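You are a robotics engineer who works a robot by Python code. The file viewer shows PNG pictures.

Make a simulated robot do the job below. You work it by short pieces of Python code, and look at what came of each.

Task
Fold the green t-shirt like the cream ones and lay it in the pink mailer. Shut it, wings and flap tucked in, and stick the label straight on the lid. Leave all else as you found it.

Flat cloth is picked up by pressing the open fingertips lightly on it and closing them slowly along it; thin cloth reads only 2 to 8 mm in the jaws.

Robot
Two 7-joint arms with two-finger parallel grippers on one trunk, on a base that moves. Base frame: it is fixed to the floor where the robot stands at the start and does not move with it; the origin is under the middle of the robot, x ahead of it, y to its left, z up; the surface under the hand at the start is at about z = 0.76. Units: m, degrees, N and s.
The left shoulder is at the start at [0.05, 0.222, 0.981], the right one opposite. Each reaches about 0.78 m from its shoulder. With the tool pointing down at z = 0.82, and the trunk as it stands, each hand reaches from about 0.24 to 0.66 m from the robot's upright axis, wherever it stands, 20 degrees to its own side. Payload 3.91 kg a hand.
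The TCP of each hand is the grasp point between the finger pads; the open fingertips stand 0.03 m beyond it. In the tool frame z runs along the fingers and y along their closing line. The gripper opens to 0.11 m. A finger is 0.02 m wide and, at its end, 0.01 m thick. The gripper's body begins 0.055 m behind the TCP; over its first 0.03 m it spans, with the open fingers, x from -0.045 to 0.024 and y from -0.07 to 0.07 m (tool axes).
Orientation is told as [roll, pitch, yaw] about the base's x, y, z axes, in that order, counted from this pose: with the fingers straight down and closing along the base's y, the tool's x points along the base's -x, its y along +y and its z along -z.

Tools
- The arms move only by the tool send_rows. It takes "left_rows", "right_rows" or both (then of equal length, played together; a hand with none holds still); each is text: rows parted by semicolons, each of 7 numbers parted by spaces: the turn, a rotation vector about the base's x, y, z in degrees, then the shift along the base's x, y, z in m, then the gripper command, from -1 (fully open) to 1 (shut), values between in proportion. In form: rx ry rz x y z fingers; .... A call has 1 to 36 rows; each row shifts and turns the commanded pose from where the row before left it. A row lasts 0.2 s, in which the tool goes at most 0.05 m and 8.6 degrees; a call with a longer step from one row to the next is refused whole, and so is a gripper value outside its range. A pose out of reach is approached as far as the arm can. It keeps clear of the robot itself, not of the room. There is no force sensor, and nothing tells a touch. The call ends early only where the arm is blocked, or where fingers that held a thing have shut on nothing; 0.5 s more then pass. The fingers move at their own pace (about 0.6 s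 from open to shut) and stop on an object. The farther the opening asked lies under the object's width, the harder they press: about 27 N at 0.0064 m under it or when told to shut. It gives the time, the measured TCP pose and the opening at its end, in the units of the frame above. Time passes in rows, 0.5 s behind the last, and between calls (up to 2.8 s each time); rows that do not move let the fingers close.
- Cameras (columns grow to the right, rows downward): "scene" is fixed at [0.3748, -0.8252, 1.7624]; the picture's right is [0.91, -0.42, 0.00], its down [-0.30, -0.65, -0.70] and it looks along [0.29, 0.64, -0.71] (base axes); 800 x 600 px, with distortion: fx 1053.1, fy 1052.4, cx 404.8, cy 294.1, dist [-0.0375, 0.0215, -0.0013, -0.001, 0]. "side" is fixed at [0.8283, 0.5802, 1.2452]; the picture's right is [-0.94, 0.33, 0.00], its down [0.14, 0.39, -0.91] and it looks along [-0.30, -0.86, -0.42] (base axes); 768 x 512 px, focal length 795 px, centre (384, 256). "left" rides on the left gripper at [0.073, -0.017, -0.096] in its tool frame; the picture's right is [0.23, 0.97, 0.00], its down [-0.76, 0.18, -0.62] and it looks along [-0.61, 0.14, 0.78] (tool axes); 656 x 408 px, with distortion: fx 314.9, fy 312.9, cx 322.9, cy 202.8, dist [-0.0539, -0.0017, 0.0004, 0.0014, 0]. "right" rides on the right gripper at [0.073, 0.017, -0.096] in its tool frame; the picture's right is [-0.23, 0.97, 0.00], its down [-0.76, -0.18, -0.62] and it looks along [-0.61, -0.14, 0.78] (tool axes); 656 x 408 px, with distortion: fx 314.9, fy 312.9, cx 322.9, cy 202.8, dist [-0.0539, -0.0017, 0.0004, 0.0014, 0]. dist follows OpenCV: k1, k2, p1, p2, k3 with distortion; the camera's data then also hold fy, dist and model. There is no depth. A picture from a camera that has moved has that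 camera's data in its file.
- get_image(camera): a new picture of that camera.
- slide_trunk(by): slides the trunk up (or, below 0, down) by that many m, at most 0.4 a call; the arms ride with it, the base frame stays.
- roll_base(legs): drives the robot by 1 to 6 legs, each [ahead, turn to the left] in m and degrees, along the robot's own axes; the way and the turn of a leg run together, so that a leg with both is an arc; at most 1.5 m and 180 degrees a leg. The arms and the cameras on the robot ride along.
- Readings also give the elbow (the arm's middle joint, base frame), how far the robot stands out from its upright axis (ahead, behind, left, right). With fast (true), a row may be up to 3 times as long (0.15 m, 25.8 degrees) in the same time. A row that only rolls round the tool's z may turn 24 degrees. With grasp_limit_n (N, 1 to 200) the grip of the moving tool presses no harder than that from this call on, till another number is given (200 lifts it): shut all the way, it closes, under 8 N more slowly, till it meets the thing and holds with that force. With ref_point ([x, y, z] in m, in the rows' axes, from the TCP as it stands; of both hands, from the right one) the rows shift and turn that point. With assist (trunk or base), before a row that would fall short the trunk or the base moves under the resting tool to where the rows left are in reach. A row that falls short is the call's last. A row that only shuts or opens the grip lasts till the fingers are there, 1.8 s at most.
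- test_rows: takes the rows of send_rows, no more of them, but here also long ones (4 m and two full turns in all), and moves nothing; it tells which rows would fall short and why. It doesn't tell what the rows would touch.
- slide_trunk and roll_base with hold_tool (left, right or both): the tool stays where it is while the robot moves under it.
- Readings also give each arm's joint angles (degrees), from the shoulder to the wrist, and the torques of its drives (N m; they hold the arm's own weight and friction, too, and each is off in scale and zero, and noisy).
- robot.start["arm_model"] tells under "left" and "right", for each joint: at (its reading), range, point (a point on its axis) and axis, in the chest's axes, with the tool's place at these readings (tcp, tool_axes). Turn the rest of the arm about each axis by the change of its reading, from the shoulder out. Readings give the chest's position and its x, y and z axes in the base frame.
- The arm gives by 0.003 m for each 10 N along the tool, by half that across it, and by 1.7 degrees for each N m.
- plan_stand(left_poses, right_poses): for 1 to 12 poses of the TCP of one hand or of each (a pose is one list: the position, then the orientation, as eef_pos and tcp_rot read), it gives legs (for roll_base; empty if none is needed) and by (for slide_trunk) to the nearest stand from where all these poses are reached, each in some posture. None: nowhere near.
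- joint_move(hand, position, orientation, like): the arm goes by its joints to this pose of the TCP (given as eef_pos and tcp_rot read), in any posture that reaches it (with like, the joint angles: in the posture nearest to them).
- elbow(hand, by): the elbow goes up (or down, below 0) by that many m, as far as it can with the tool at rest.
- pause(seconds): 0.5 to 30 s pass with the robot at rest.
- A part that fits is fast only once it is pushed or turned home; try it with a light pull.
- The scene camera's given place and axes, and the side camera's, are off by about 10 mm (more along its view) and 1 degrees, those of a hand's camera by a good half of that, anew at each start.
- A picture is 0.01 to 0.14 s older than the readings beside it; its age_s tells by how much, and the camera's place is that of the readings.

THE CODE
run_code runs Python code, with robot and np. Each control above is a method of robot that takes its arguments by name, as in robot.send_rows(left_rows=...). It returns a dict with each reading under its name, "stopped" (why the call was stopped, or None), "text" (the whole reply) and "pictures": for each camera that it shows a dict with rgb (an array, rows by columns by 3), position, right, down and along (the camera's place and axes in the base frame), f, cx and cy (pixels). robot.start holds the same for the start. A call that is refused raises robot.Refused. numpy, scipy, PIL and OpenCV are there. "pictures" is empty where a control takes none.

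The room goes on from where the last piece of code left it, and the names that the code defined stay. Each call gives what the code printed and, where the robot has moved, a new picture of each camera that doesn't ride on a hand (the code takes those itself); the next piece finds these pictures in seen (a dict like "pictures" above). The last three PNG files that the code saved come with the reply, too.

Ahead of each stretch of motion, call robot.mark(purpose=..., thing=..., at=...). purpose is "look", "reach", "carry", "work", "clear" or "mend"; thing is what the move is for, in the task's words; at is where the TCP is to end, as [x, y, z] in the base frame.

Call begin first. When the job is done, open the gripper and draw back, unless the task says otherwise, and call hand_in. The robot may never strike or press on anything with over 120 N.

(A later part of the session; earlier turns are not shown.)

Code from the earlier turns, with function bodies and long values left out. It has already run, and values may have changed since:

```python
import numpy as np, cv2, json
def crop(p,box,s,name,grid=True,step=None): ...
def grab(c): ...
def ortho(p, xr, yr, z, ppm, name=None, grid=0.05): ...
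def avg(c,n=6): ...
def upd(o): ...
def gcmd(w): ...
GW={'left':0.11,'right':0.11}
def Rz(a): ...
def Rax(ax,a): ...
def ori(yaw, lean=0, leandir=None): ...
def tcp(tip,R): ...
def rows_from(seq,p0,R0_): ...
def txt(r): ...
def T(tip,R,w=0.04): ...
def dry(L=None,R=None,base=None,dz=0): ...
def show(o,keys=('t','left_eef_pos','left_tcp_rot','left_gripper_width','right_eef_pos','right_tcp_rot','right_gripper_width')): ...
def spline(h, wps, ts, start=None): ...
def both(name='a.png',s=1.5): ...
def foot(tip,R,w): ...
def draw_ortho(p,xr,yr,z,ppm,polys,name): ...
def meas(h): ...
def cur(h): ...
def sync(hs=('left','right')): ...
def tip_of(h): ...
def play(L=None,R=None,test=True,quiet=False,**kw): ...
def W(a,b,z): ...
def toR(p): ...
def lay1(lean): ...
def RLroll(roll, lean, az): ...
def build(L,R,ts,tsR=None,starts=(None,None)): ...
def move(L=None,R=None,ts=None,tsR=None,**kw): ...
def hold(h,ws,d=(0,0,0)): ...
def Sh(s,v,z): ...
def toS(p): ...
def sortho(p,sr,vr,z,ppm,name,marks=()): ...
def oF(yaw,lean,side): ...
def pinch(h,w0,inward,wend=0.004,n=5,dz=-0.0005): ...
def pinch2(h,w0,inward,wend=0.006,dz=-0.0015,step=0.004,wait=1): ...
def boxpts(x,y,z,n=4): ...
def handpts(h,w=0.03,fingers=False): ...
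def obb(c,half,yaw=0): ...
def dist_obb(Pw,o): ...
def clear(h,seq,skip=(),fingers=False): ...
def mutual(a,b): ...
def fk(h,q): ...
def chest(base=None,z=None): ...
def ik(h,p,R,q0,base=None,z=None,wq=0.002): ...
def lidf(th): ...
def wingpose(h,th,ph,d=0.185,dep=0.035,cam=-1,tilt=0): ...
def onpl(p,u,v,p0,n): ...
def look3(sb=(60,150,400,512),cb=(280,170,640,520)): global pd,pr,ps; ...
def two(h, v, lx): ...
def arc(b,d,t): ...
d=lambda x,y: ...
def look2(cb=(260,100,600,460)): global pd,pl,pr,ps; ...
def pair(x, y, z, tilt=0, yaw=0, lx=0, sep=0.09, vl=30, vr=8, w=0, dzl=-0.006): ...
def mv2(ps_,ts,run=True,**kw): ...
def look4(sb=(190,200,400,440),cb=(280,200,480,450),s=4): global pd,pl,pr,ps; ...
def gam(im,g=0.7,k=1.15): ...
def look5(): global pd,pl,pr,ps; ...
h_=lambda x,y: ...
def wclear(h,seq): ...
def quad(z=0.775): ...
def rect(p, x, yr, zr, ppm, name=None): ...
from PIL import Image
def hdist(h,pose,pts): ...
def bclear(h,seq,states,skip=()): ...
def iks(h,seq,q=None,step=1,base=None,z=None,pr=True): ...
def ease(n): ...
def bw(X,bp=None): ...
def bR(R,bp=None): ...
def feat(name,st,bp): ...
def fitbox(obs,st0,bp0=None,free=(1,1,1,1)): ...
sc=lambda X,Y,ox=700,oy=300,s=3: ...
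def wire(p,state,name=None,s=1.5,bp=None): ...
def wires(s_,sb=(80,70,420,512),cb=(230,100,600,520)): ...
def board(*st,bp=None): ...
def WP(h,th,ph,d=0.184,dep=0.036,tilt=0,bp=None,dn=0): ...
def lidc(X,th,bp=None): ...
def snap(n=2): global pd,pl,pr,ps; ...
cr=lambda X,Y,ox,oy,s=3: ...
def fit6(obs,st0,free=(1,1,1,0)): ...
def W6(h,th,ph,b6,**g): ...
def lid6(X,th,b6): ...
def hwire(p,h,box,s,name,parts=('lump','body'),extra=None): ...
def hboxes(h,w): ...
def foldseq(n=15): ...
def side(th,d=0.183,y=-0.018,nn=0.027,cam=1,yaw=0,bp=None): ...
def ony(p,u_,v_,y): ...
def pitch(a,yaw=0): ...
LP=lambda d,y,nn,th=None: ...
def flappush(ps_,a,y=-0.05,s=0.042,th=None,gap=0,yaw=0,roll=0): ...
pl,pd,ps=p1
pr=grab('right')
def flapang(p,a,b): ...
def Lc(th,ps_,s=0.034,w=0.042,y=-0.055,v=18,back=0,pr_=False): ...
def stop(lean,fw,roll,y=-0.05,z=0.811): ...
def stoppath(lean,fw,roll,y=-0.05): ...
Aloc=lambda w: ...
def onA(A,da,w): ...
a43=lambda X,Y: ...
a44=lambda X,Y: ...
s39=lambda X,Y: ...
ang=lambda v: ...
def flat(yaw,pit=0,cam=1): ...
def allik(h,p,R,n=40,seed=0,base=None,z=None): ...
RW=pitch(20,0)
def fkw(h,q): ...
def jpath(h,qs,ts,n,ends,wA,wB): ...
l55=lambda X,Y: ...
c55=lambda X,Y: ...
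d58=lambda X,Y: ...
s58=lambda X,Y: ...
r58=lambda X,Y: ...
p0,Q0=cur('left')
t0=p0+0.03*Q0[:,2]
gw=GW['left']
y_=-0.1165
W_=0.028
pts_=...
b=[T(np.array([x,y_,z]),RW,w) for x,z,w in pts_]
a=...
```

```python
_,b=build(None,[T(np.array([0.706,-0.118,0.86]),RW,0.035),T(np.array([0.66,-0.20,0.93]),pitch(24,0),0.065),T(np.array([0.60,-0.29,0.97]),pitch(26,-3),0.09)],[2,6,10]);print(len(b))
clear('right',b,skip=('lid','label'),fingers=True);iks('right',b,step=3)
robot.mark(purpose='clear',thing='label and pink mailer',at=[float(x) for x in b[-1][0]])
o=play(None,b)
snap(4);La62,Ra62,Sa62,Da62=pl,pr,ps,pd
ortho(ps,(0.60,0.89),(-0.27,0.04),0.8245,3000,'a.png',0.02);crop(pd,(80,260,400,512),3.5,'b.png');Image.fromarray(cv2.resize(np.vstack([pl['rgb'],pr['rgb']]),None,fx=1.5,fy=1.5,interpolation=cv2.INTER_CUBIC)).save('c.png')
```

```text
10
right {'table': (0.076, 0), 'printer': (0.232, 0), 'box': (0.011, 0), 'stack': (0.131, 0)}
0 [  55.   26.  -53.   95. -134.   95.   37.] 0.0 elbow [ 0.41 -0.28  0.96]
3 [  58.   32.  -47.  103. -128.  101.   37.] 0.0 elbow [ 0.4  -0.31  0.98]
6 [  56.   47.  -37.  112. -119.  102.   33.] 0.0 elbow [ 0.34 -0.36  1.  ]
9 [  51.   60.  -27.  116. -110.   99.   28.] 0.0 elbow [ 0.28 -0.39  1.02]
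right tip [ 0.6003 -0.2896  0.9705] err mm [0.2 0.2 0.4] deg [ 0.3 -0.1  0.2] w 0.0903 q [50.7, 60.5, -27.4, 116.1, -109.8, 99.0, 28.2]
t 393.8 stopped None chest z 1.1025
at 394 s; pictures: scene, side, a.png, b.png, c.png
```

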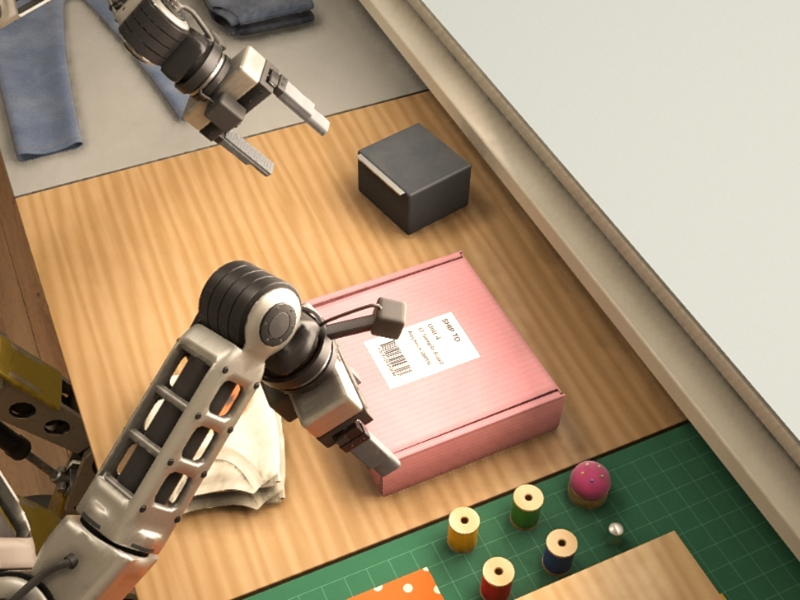

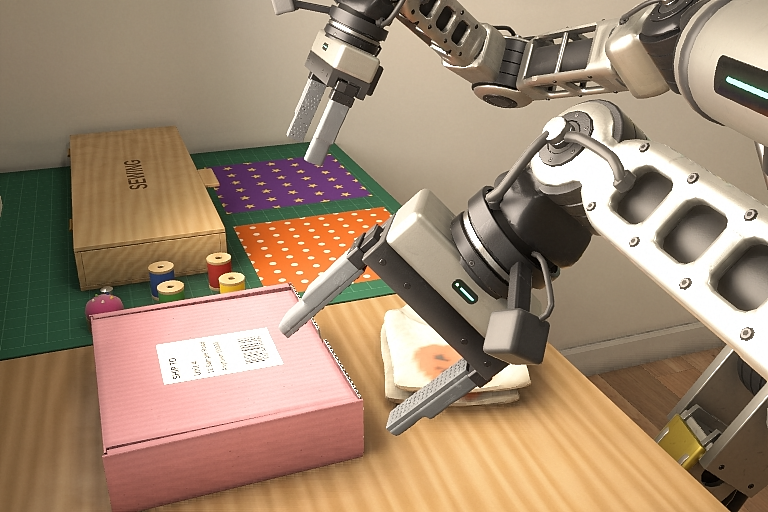

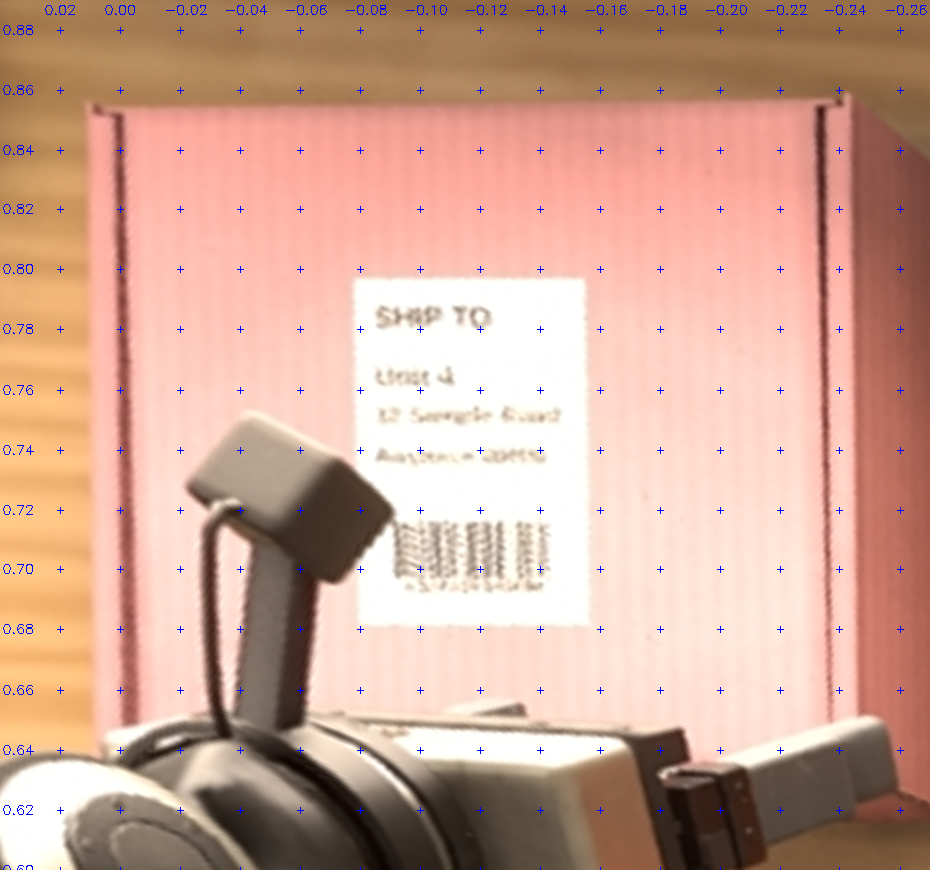

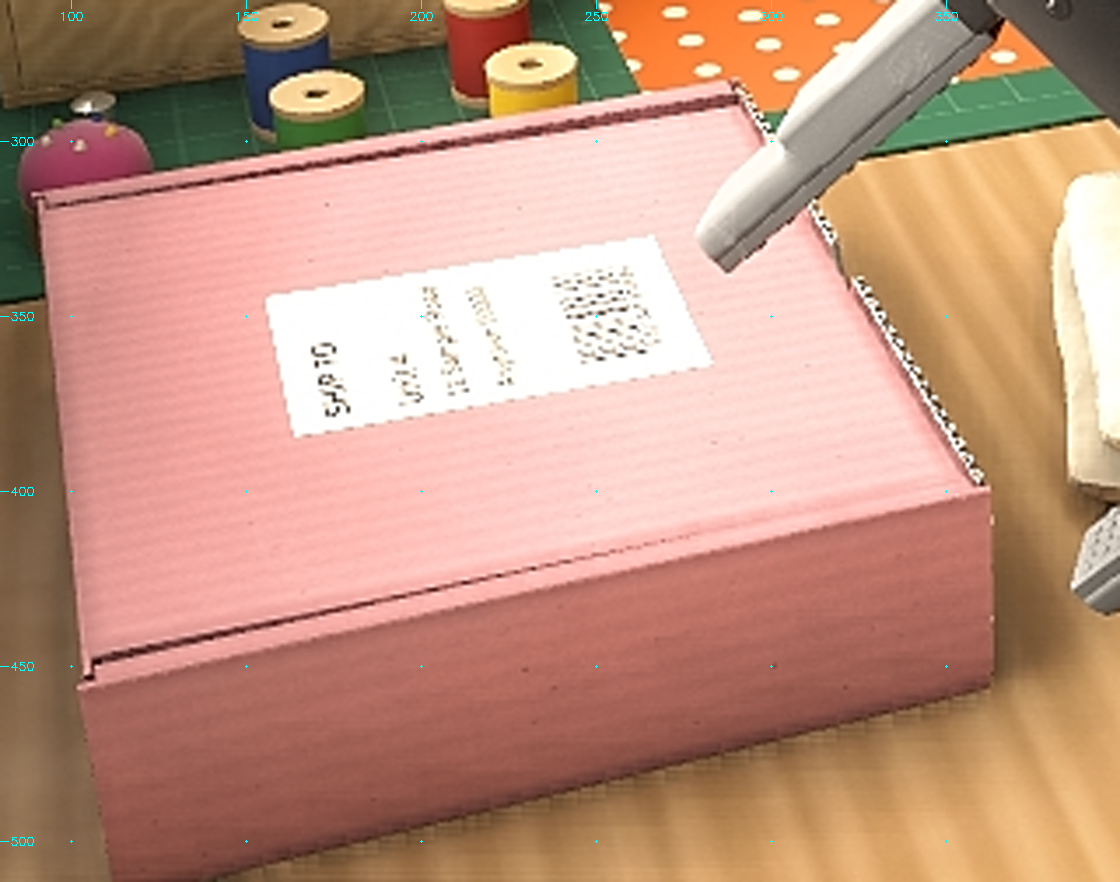

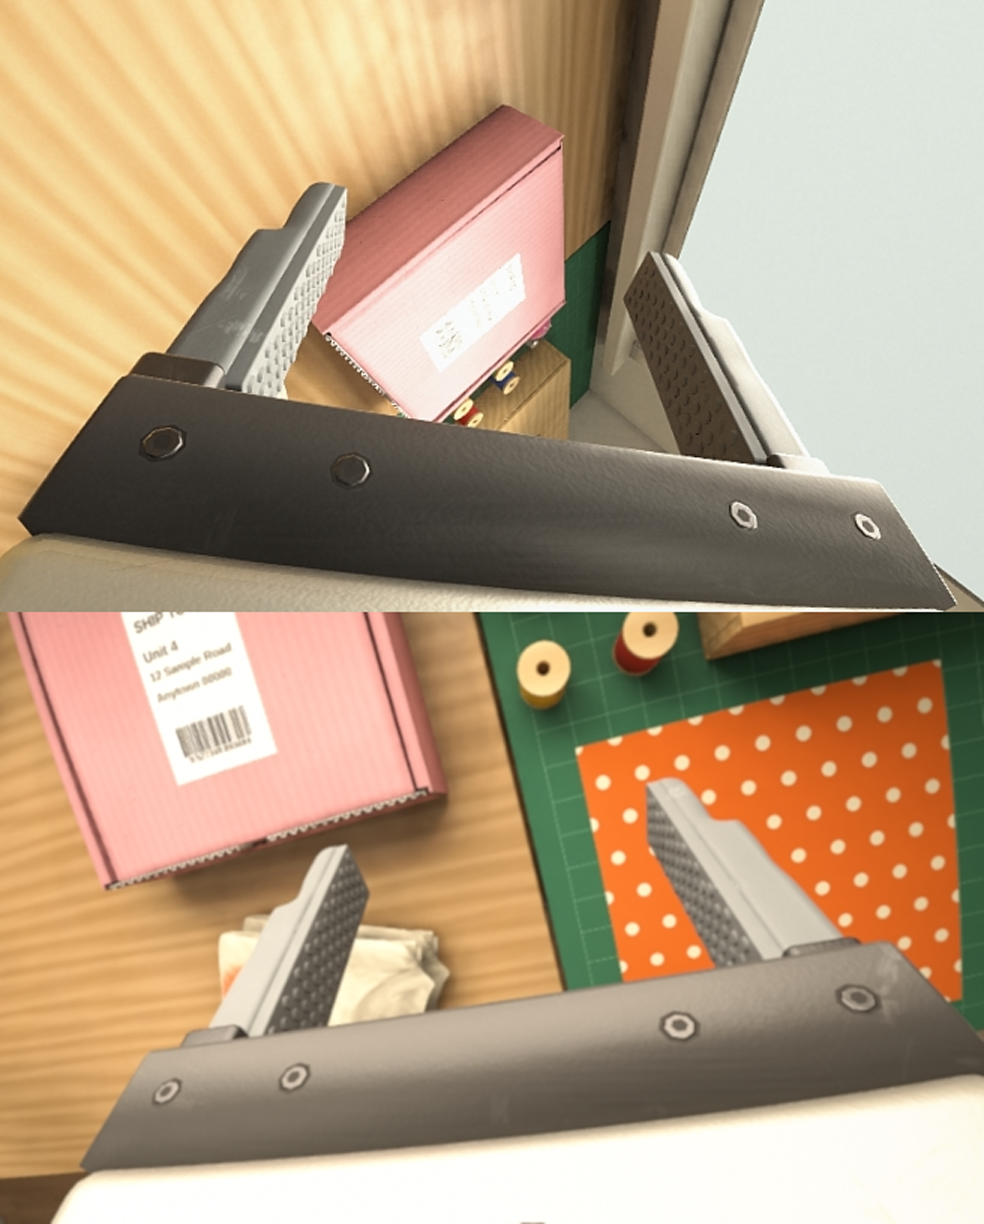

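```python
o=robot.pause(seconds=4);upd(o)
d2=avg('side',4);s2=avg('scene',4)
df=np.abs(d2['rgb'].astype(float)-Da62['rgb'].astype(float)).mean(2)[280:500,85:365];print('side change in mailer area: mean',df.mean().round(2),'99.9%',np.percentile(df,99.9).round(1))
st=robot.start['pictures'];print(st.keys())
Image.fromarray(np.hstack([st['scene']['rgb'],s2['rgb']])).save('a.png');Image.fromarray(np.hstack([st['side']['rgb'],d2['rgb']])).save('b.png')
```

```text
side change in mailer area: mean 0.59 99.9% 6.0
dict_keys(['scene', 'right', 'left', 'side'])
at 398 s; pictures: scene, side, a.png, b.png
```

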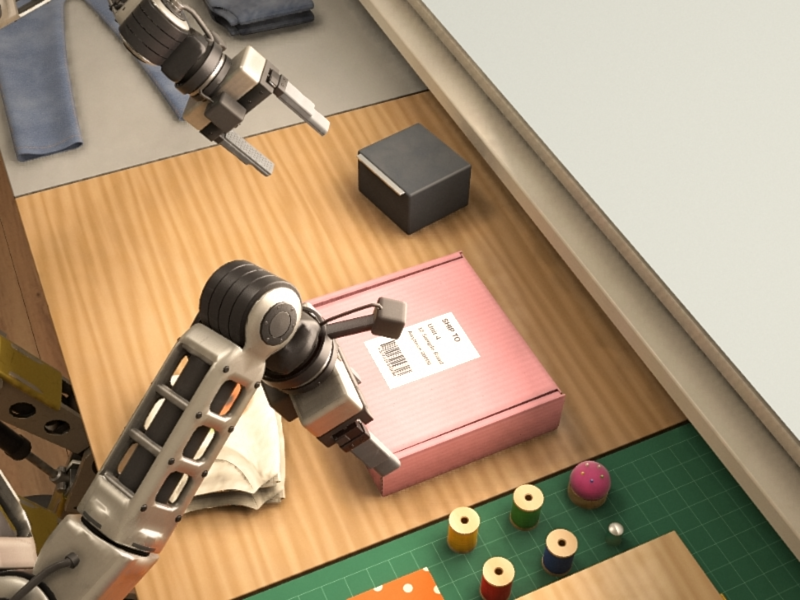

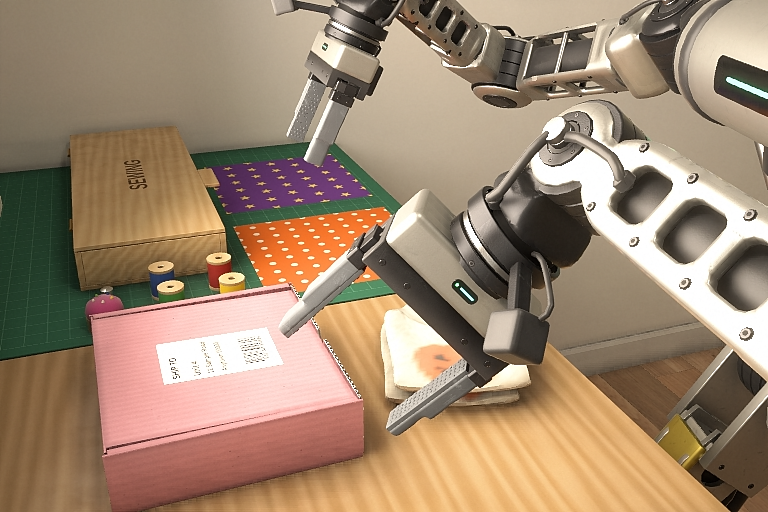

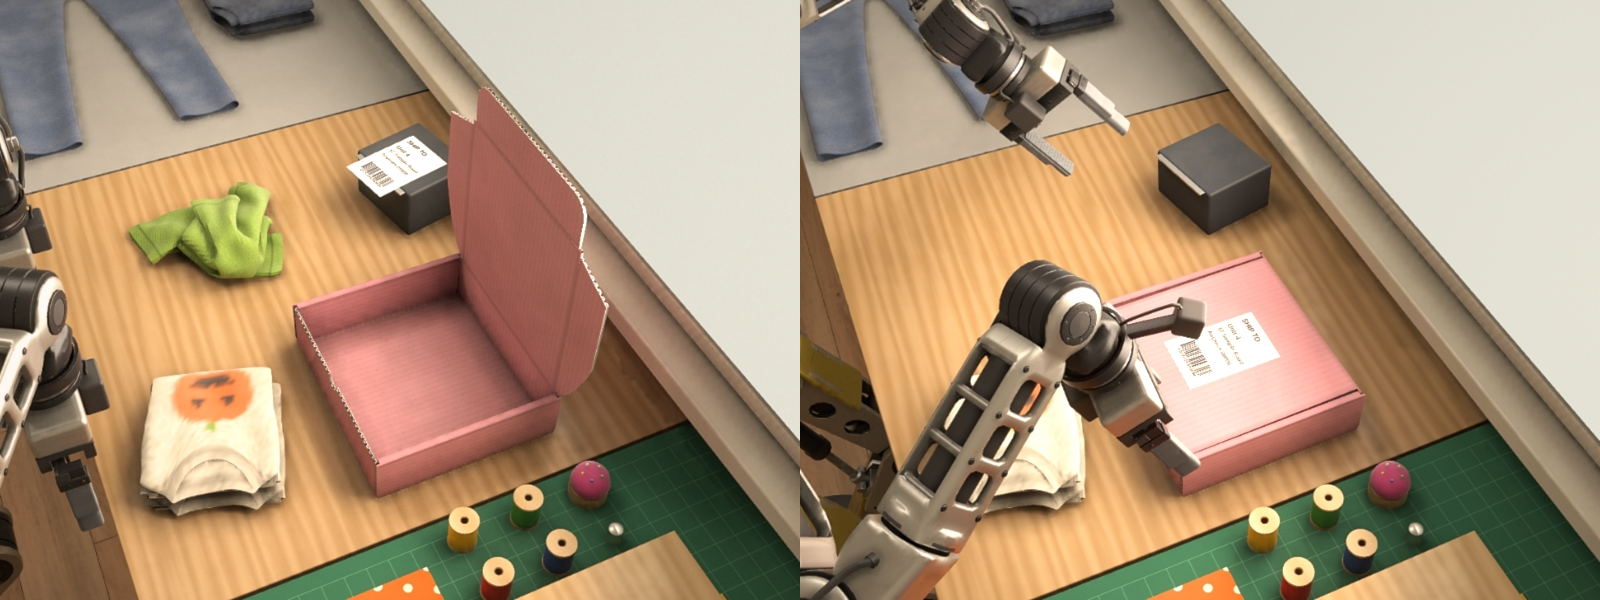

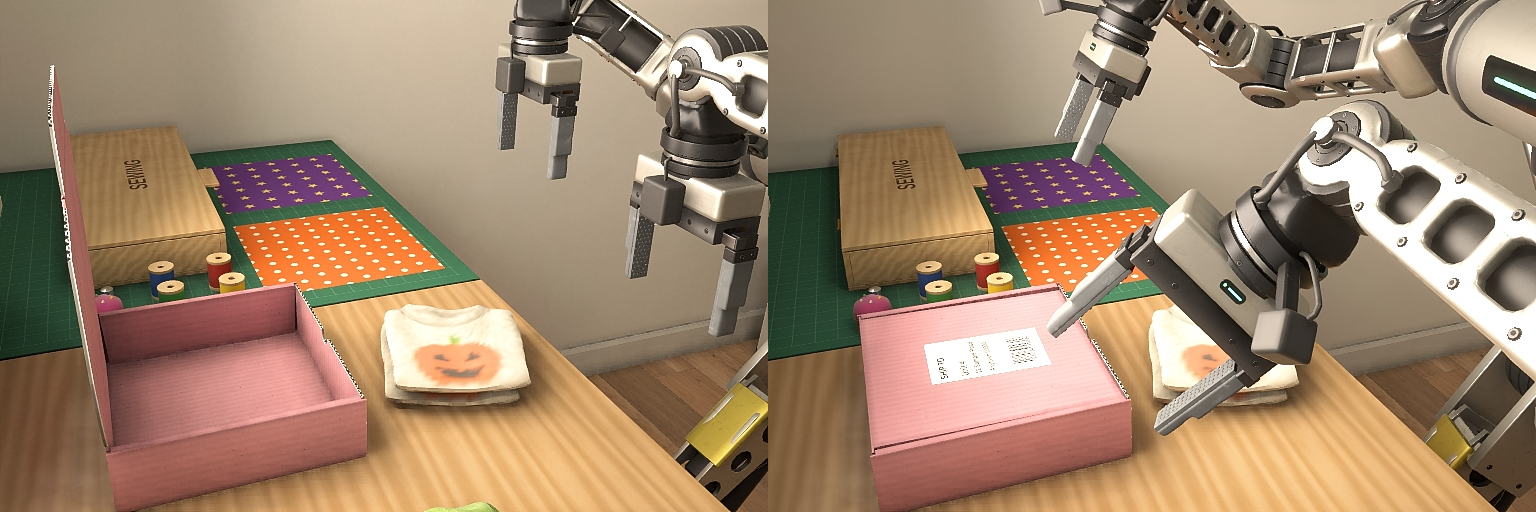

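Request:
hand_in()

```text
Handed in.
```

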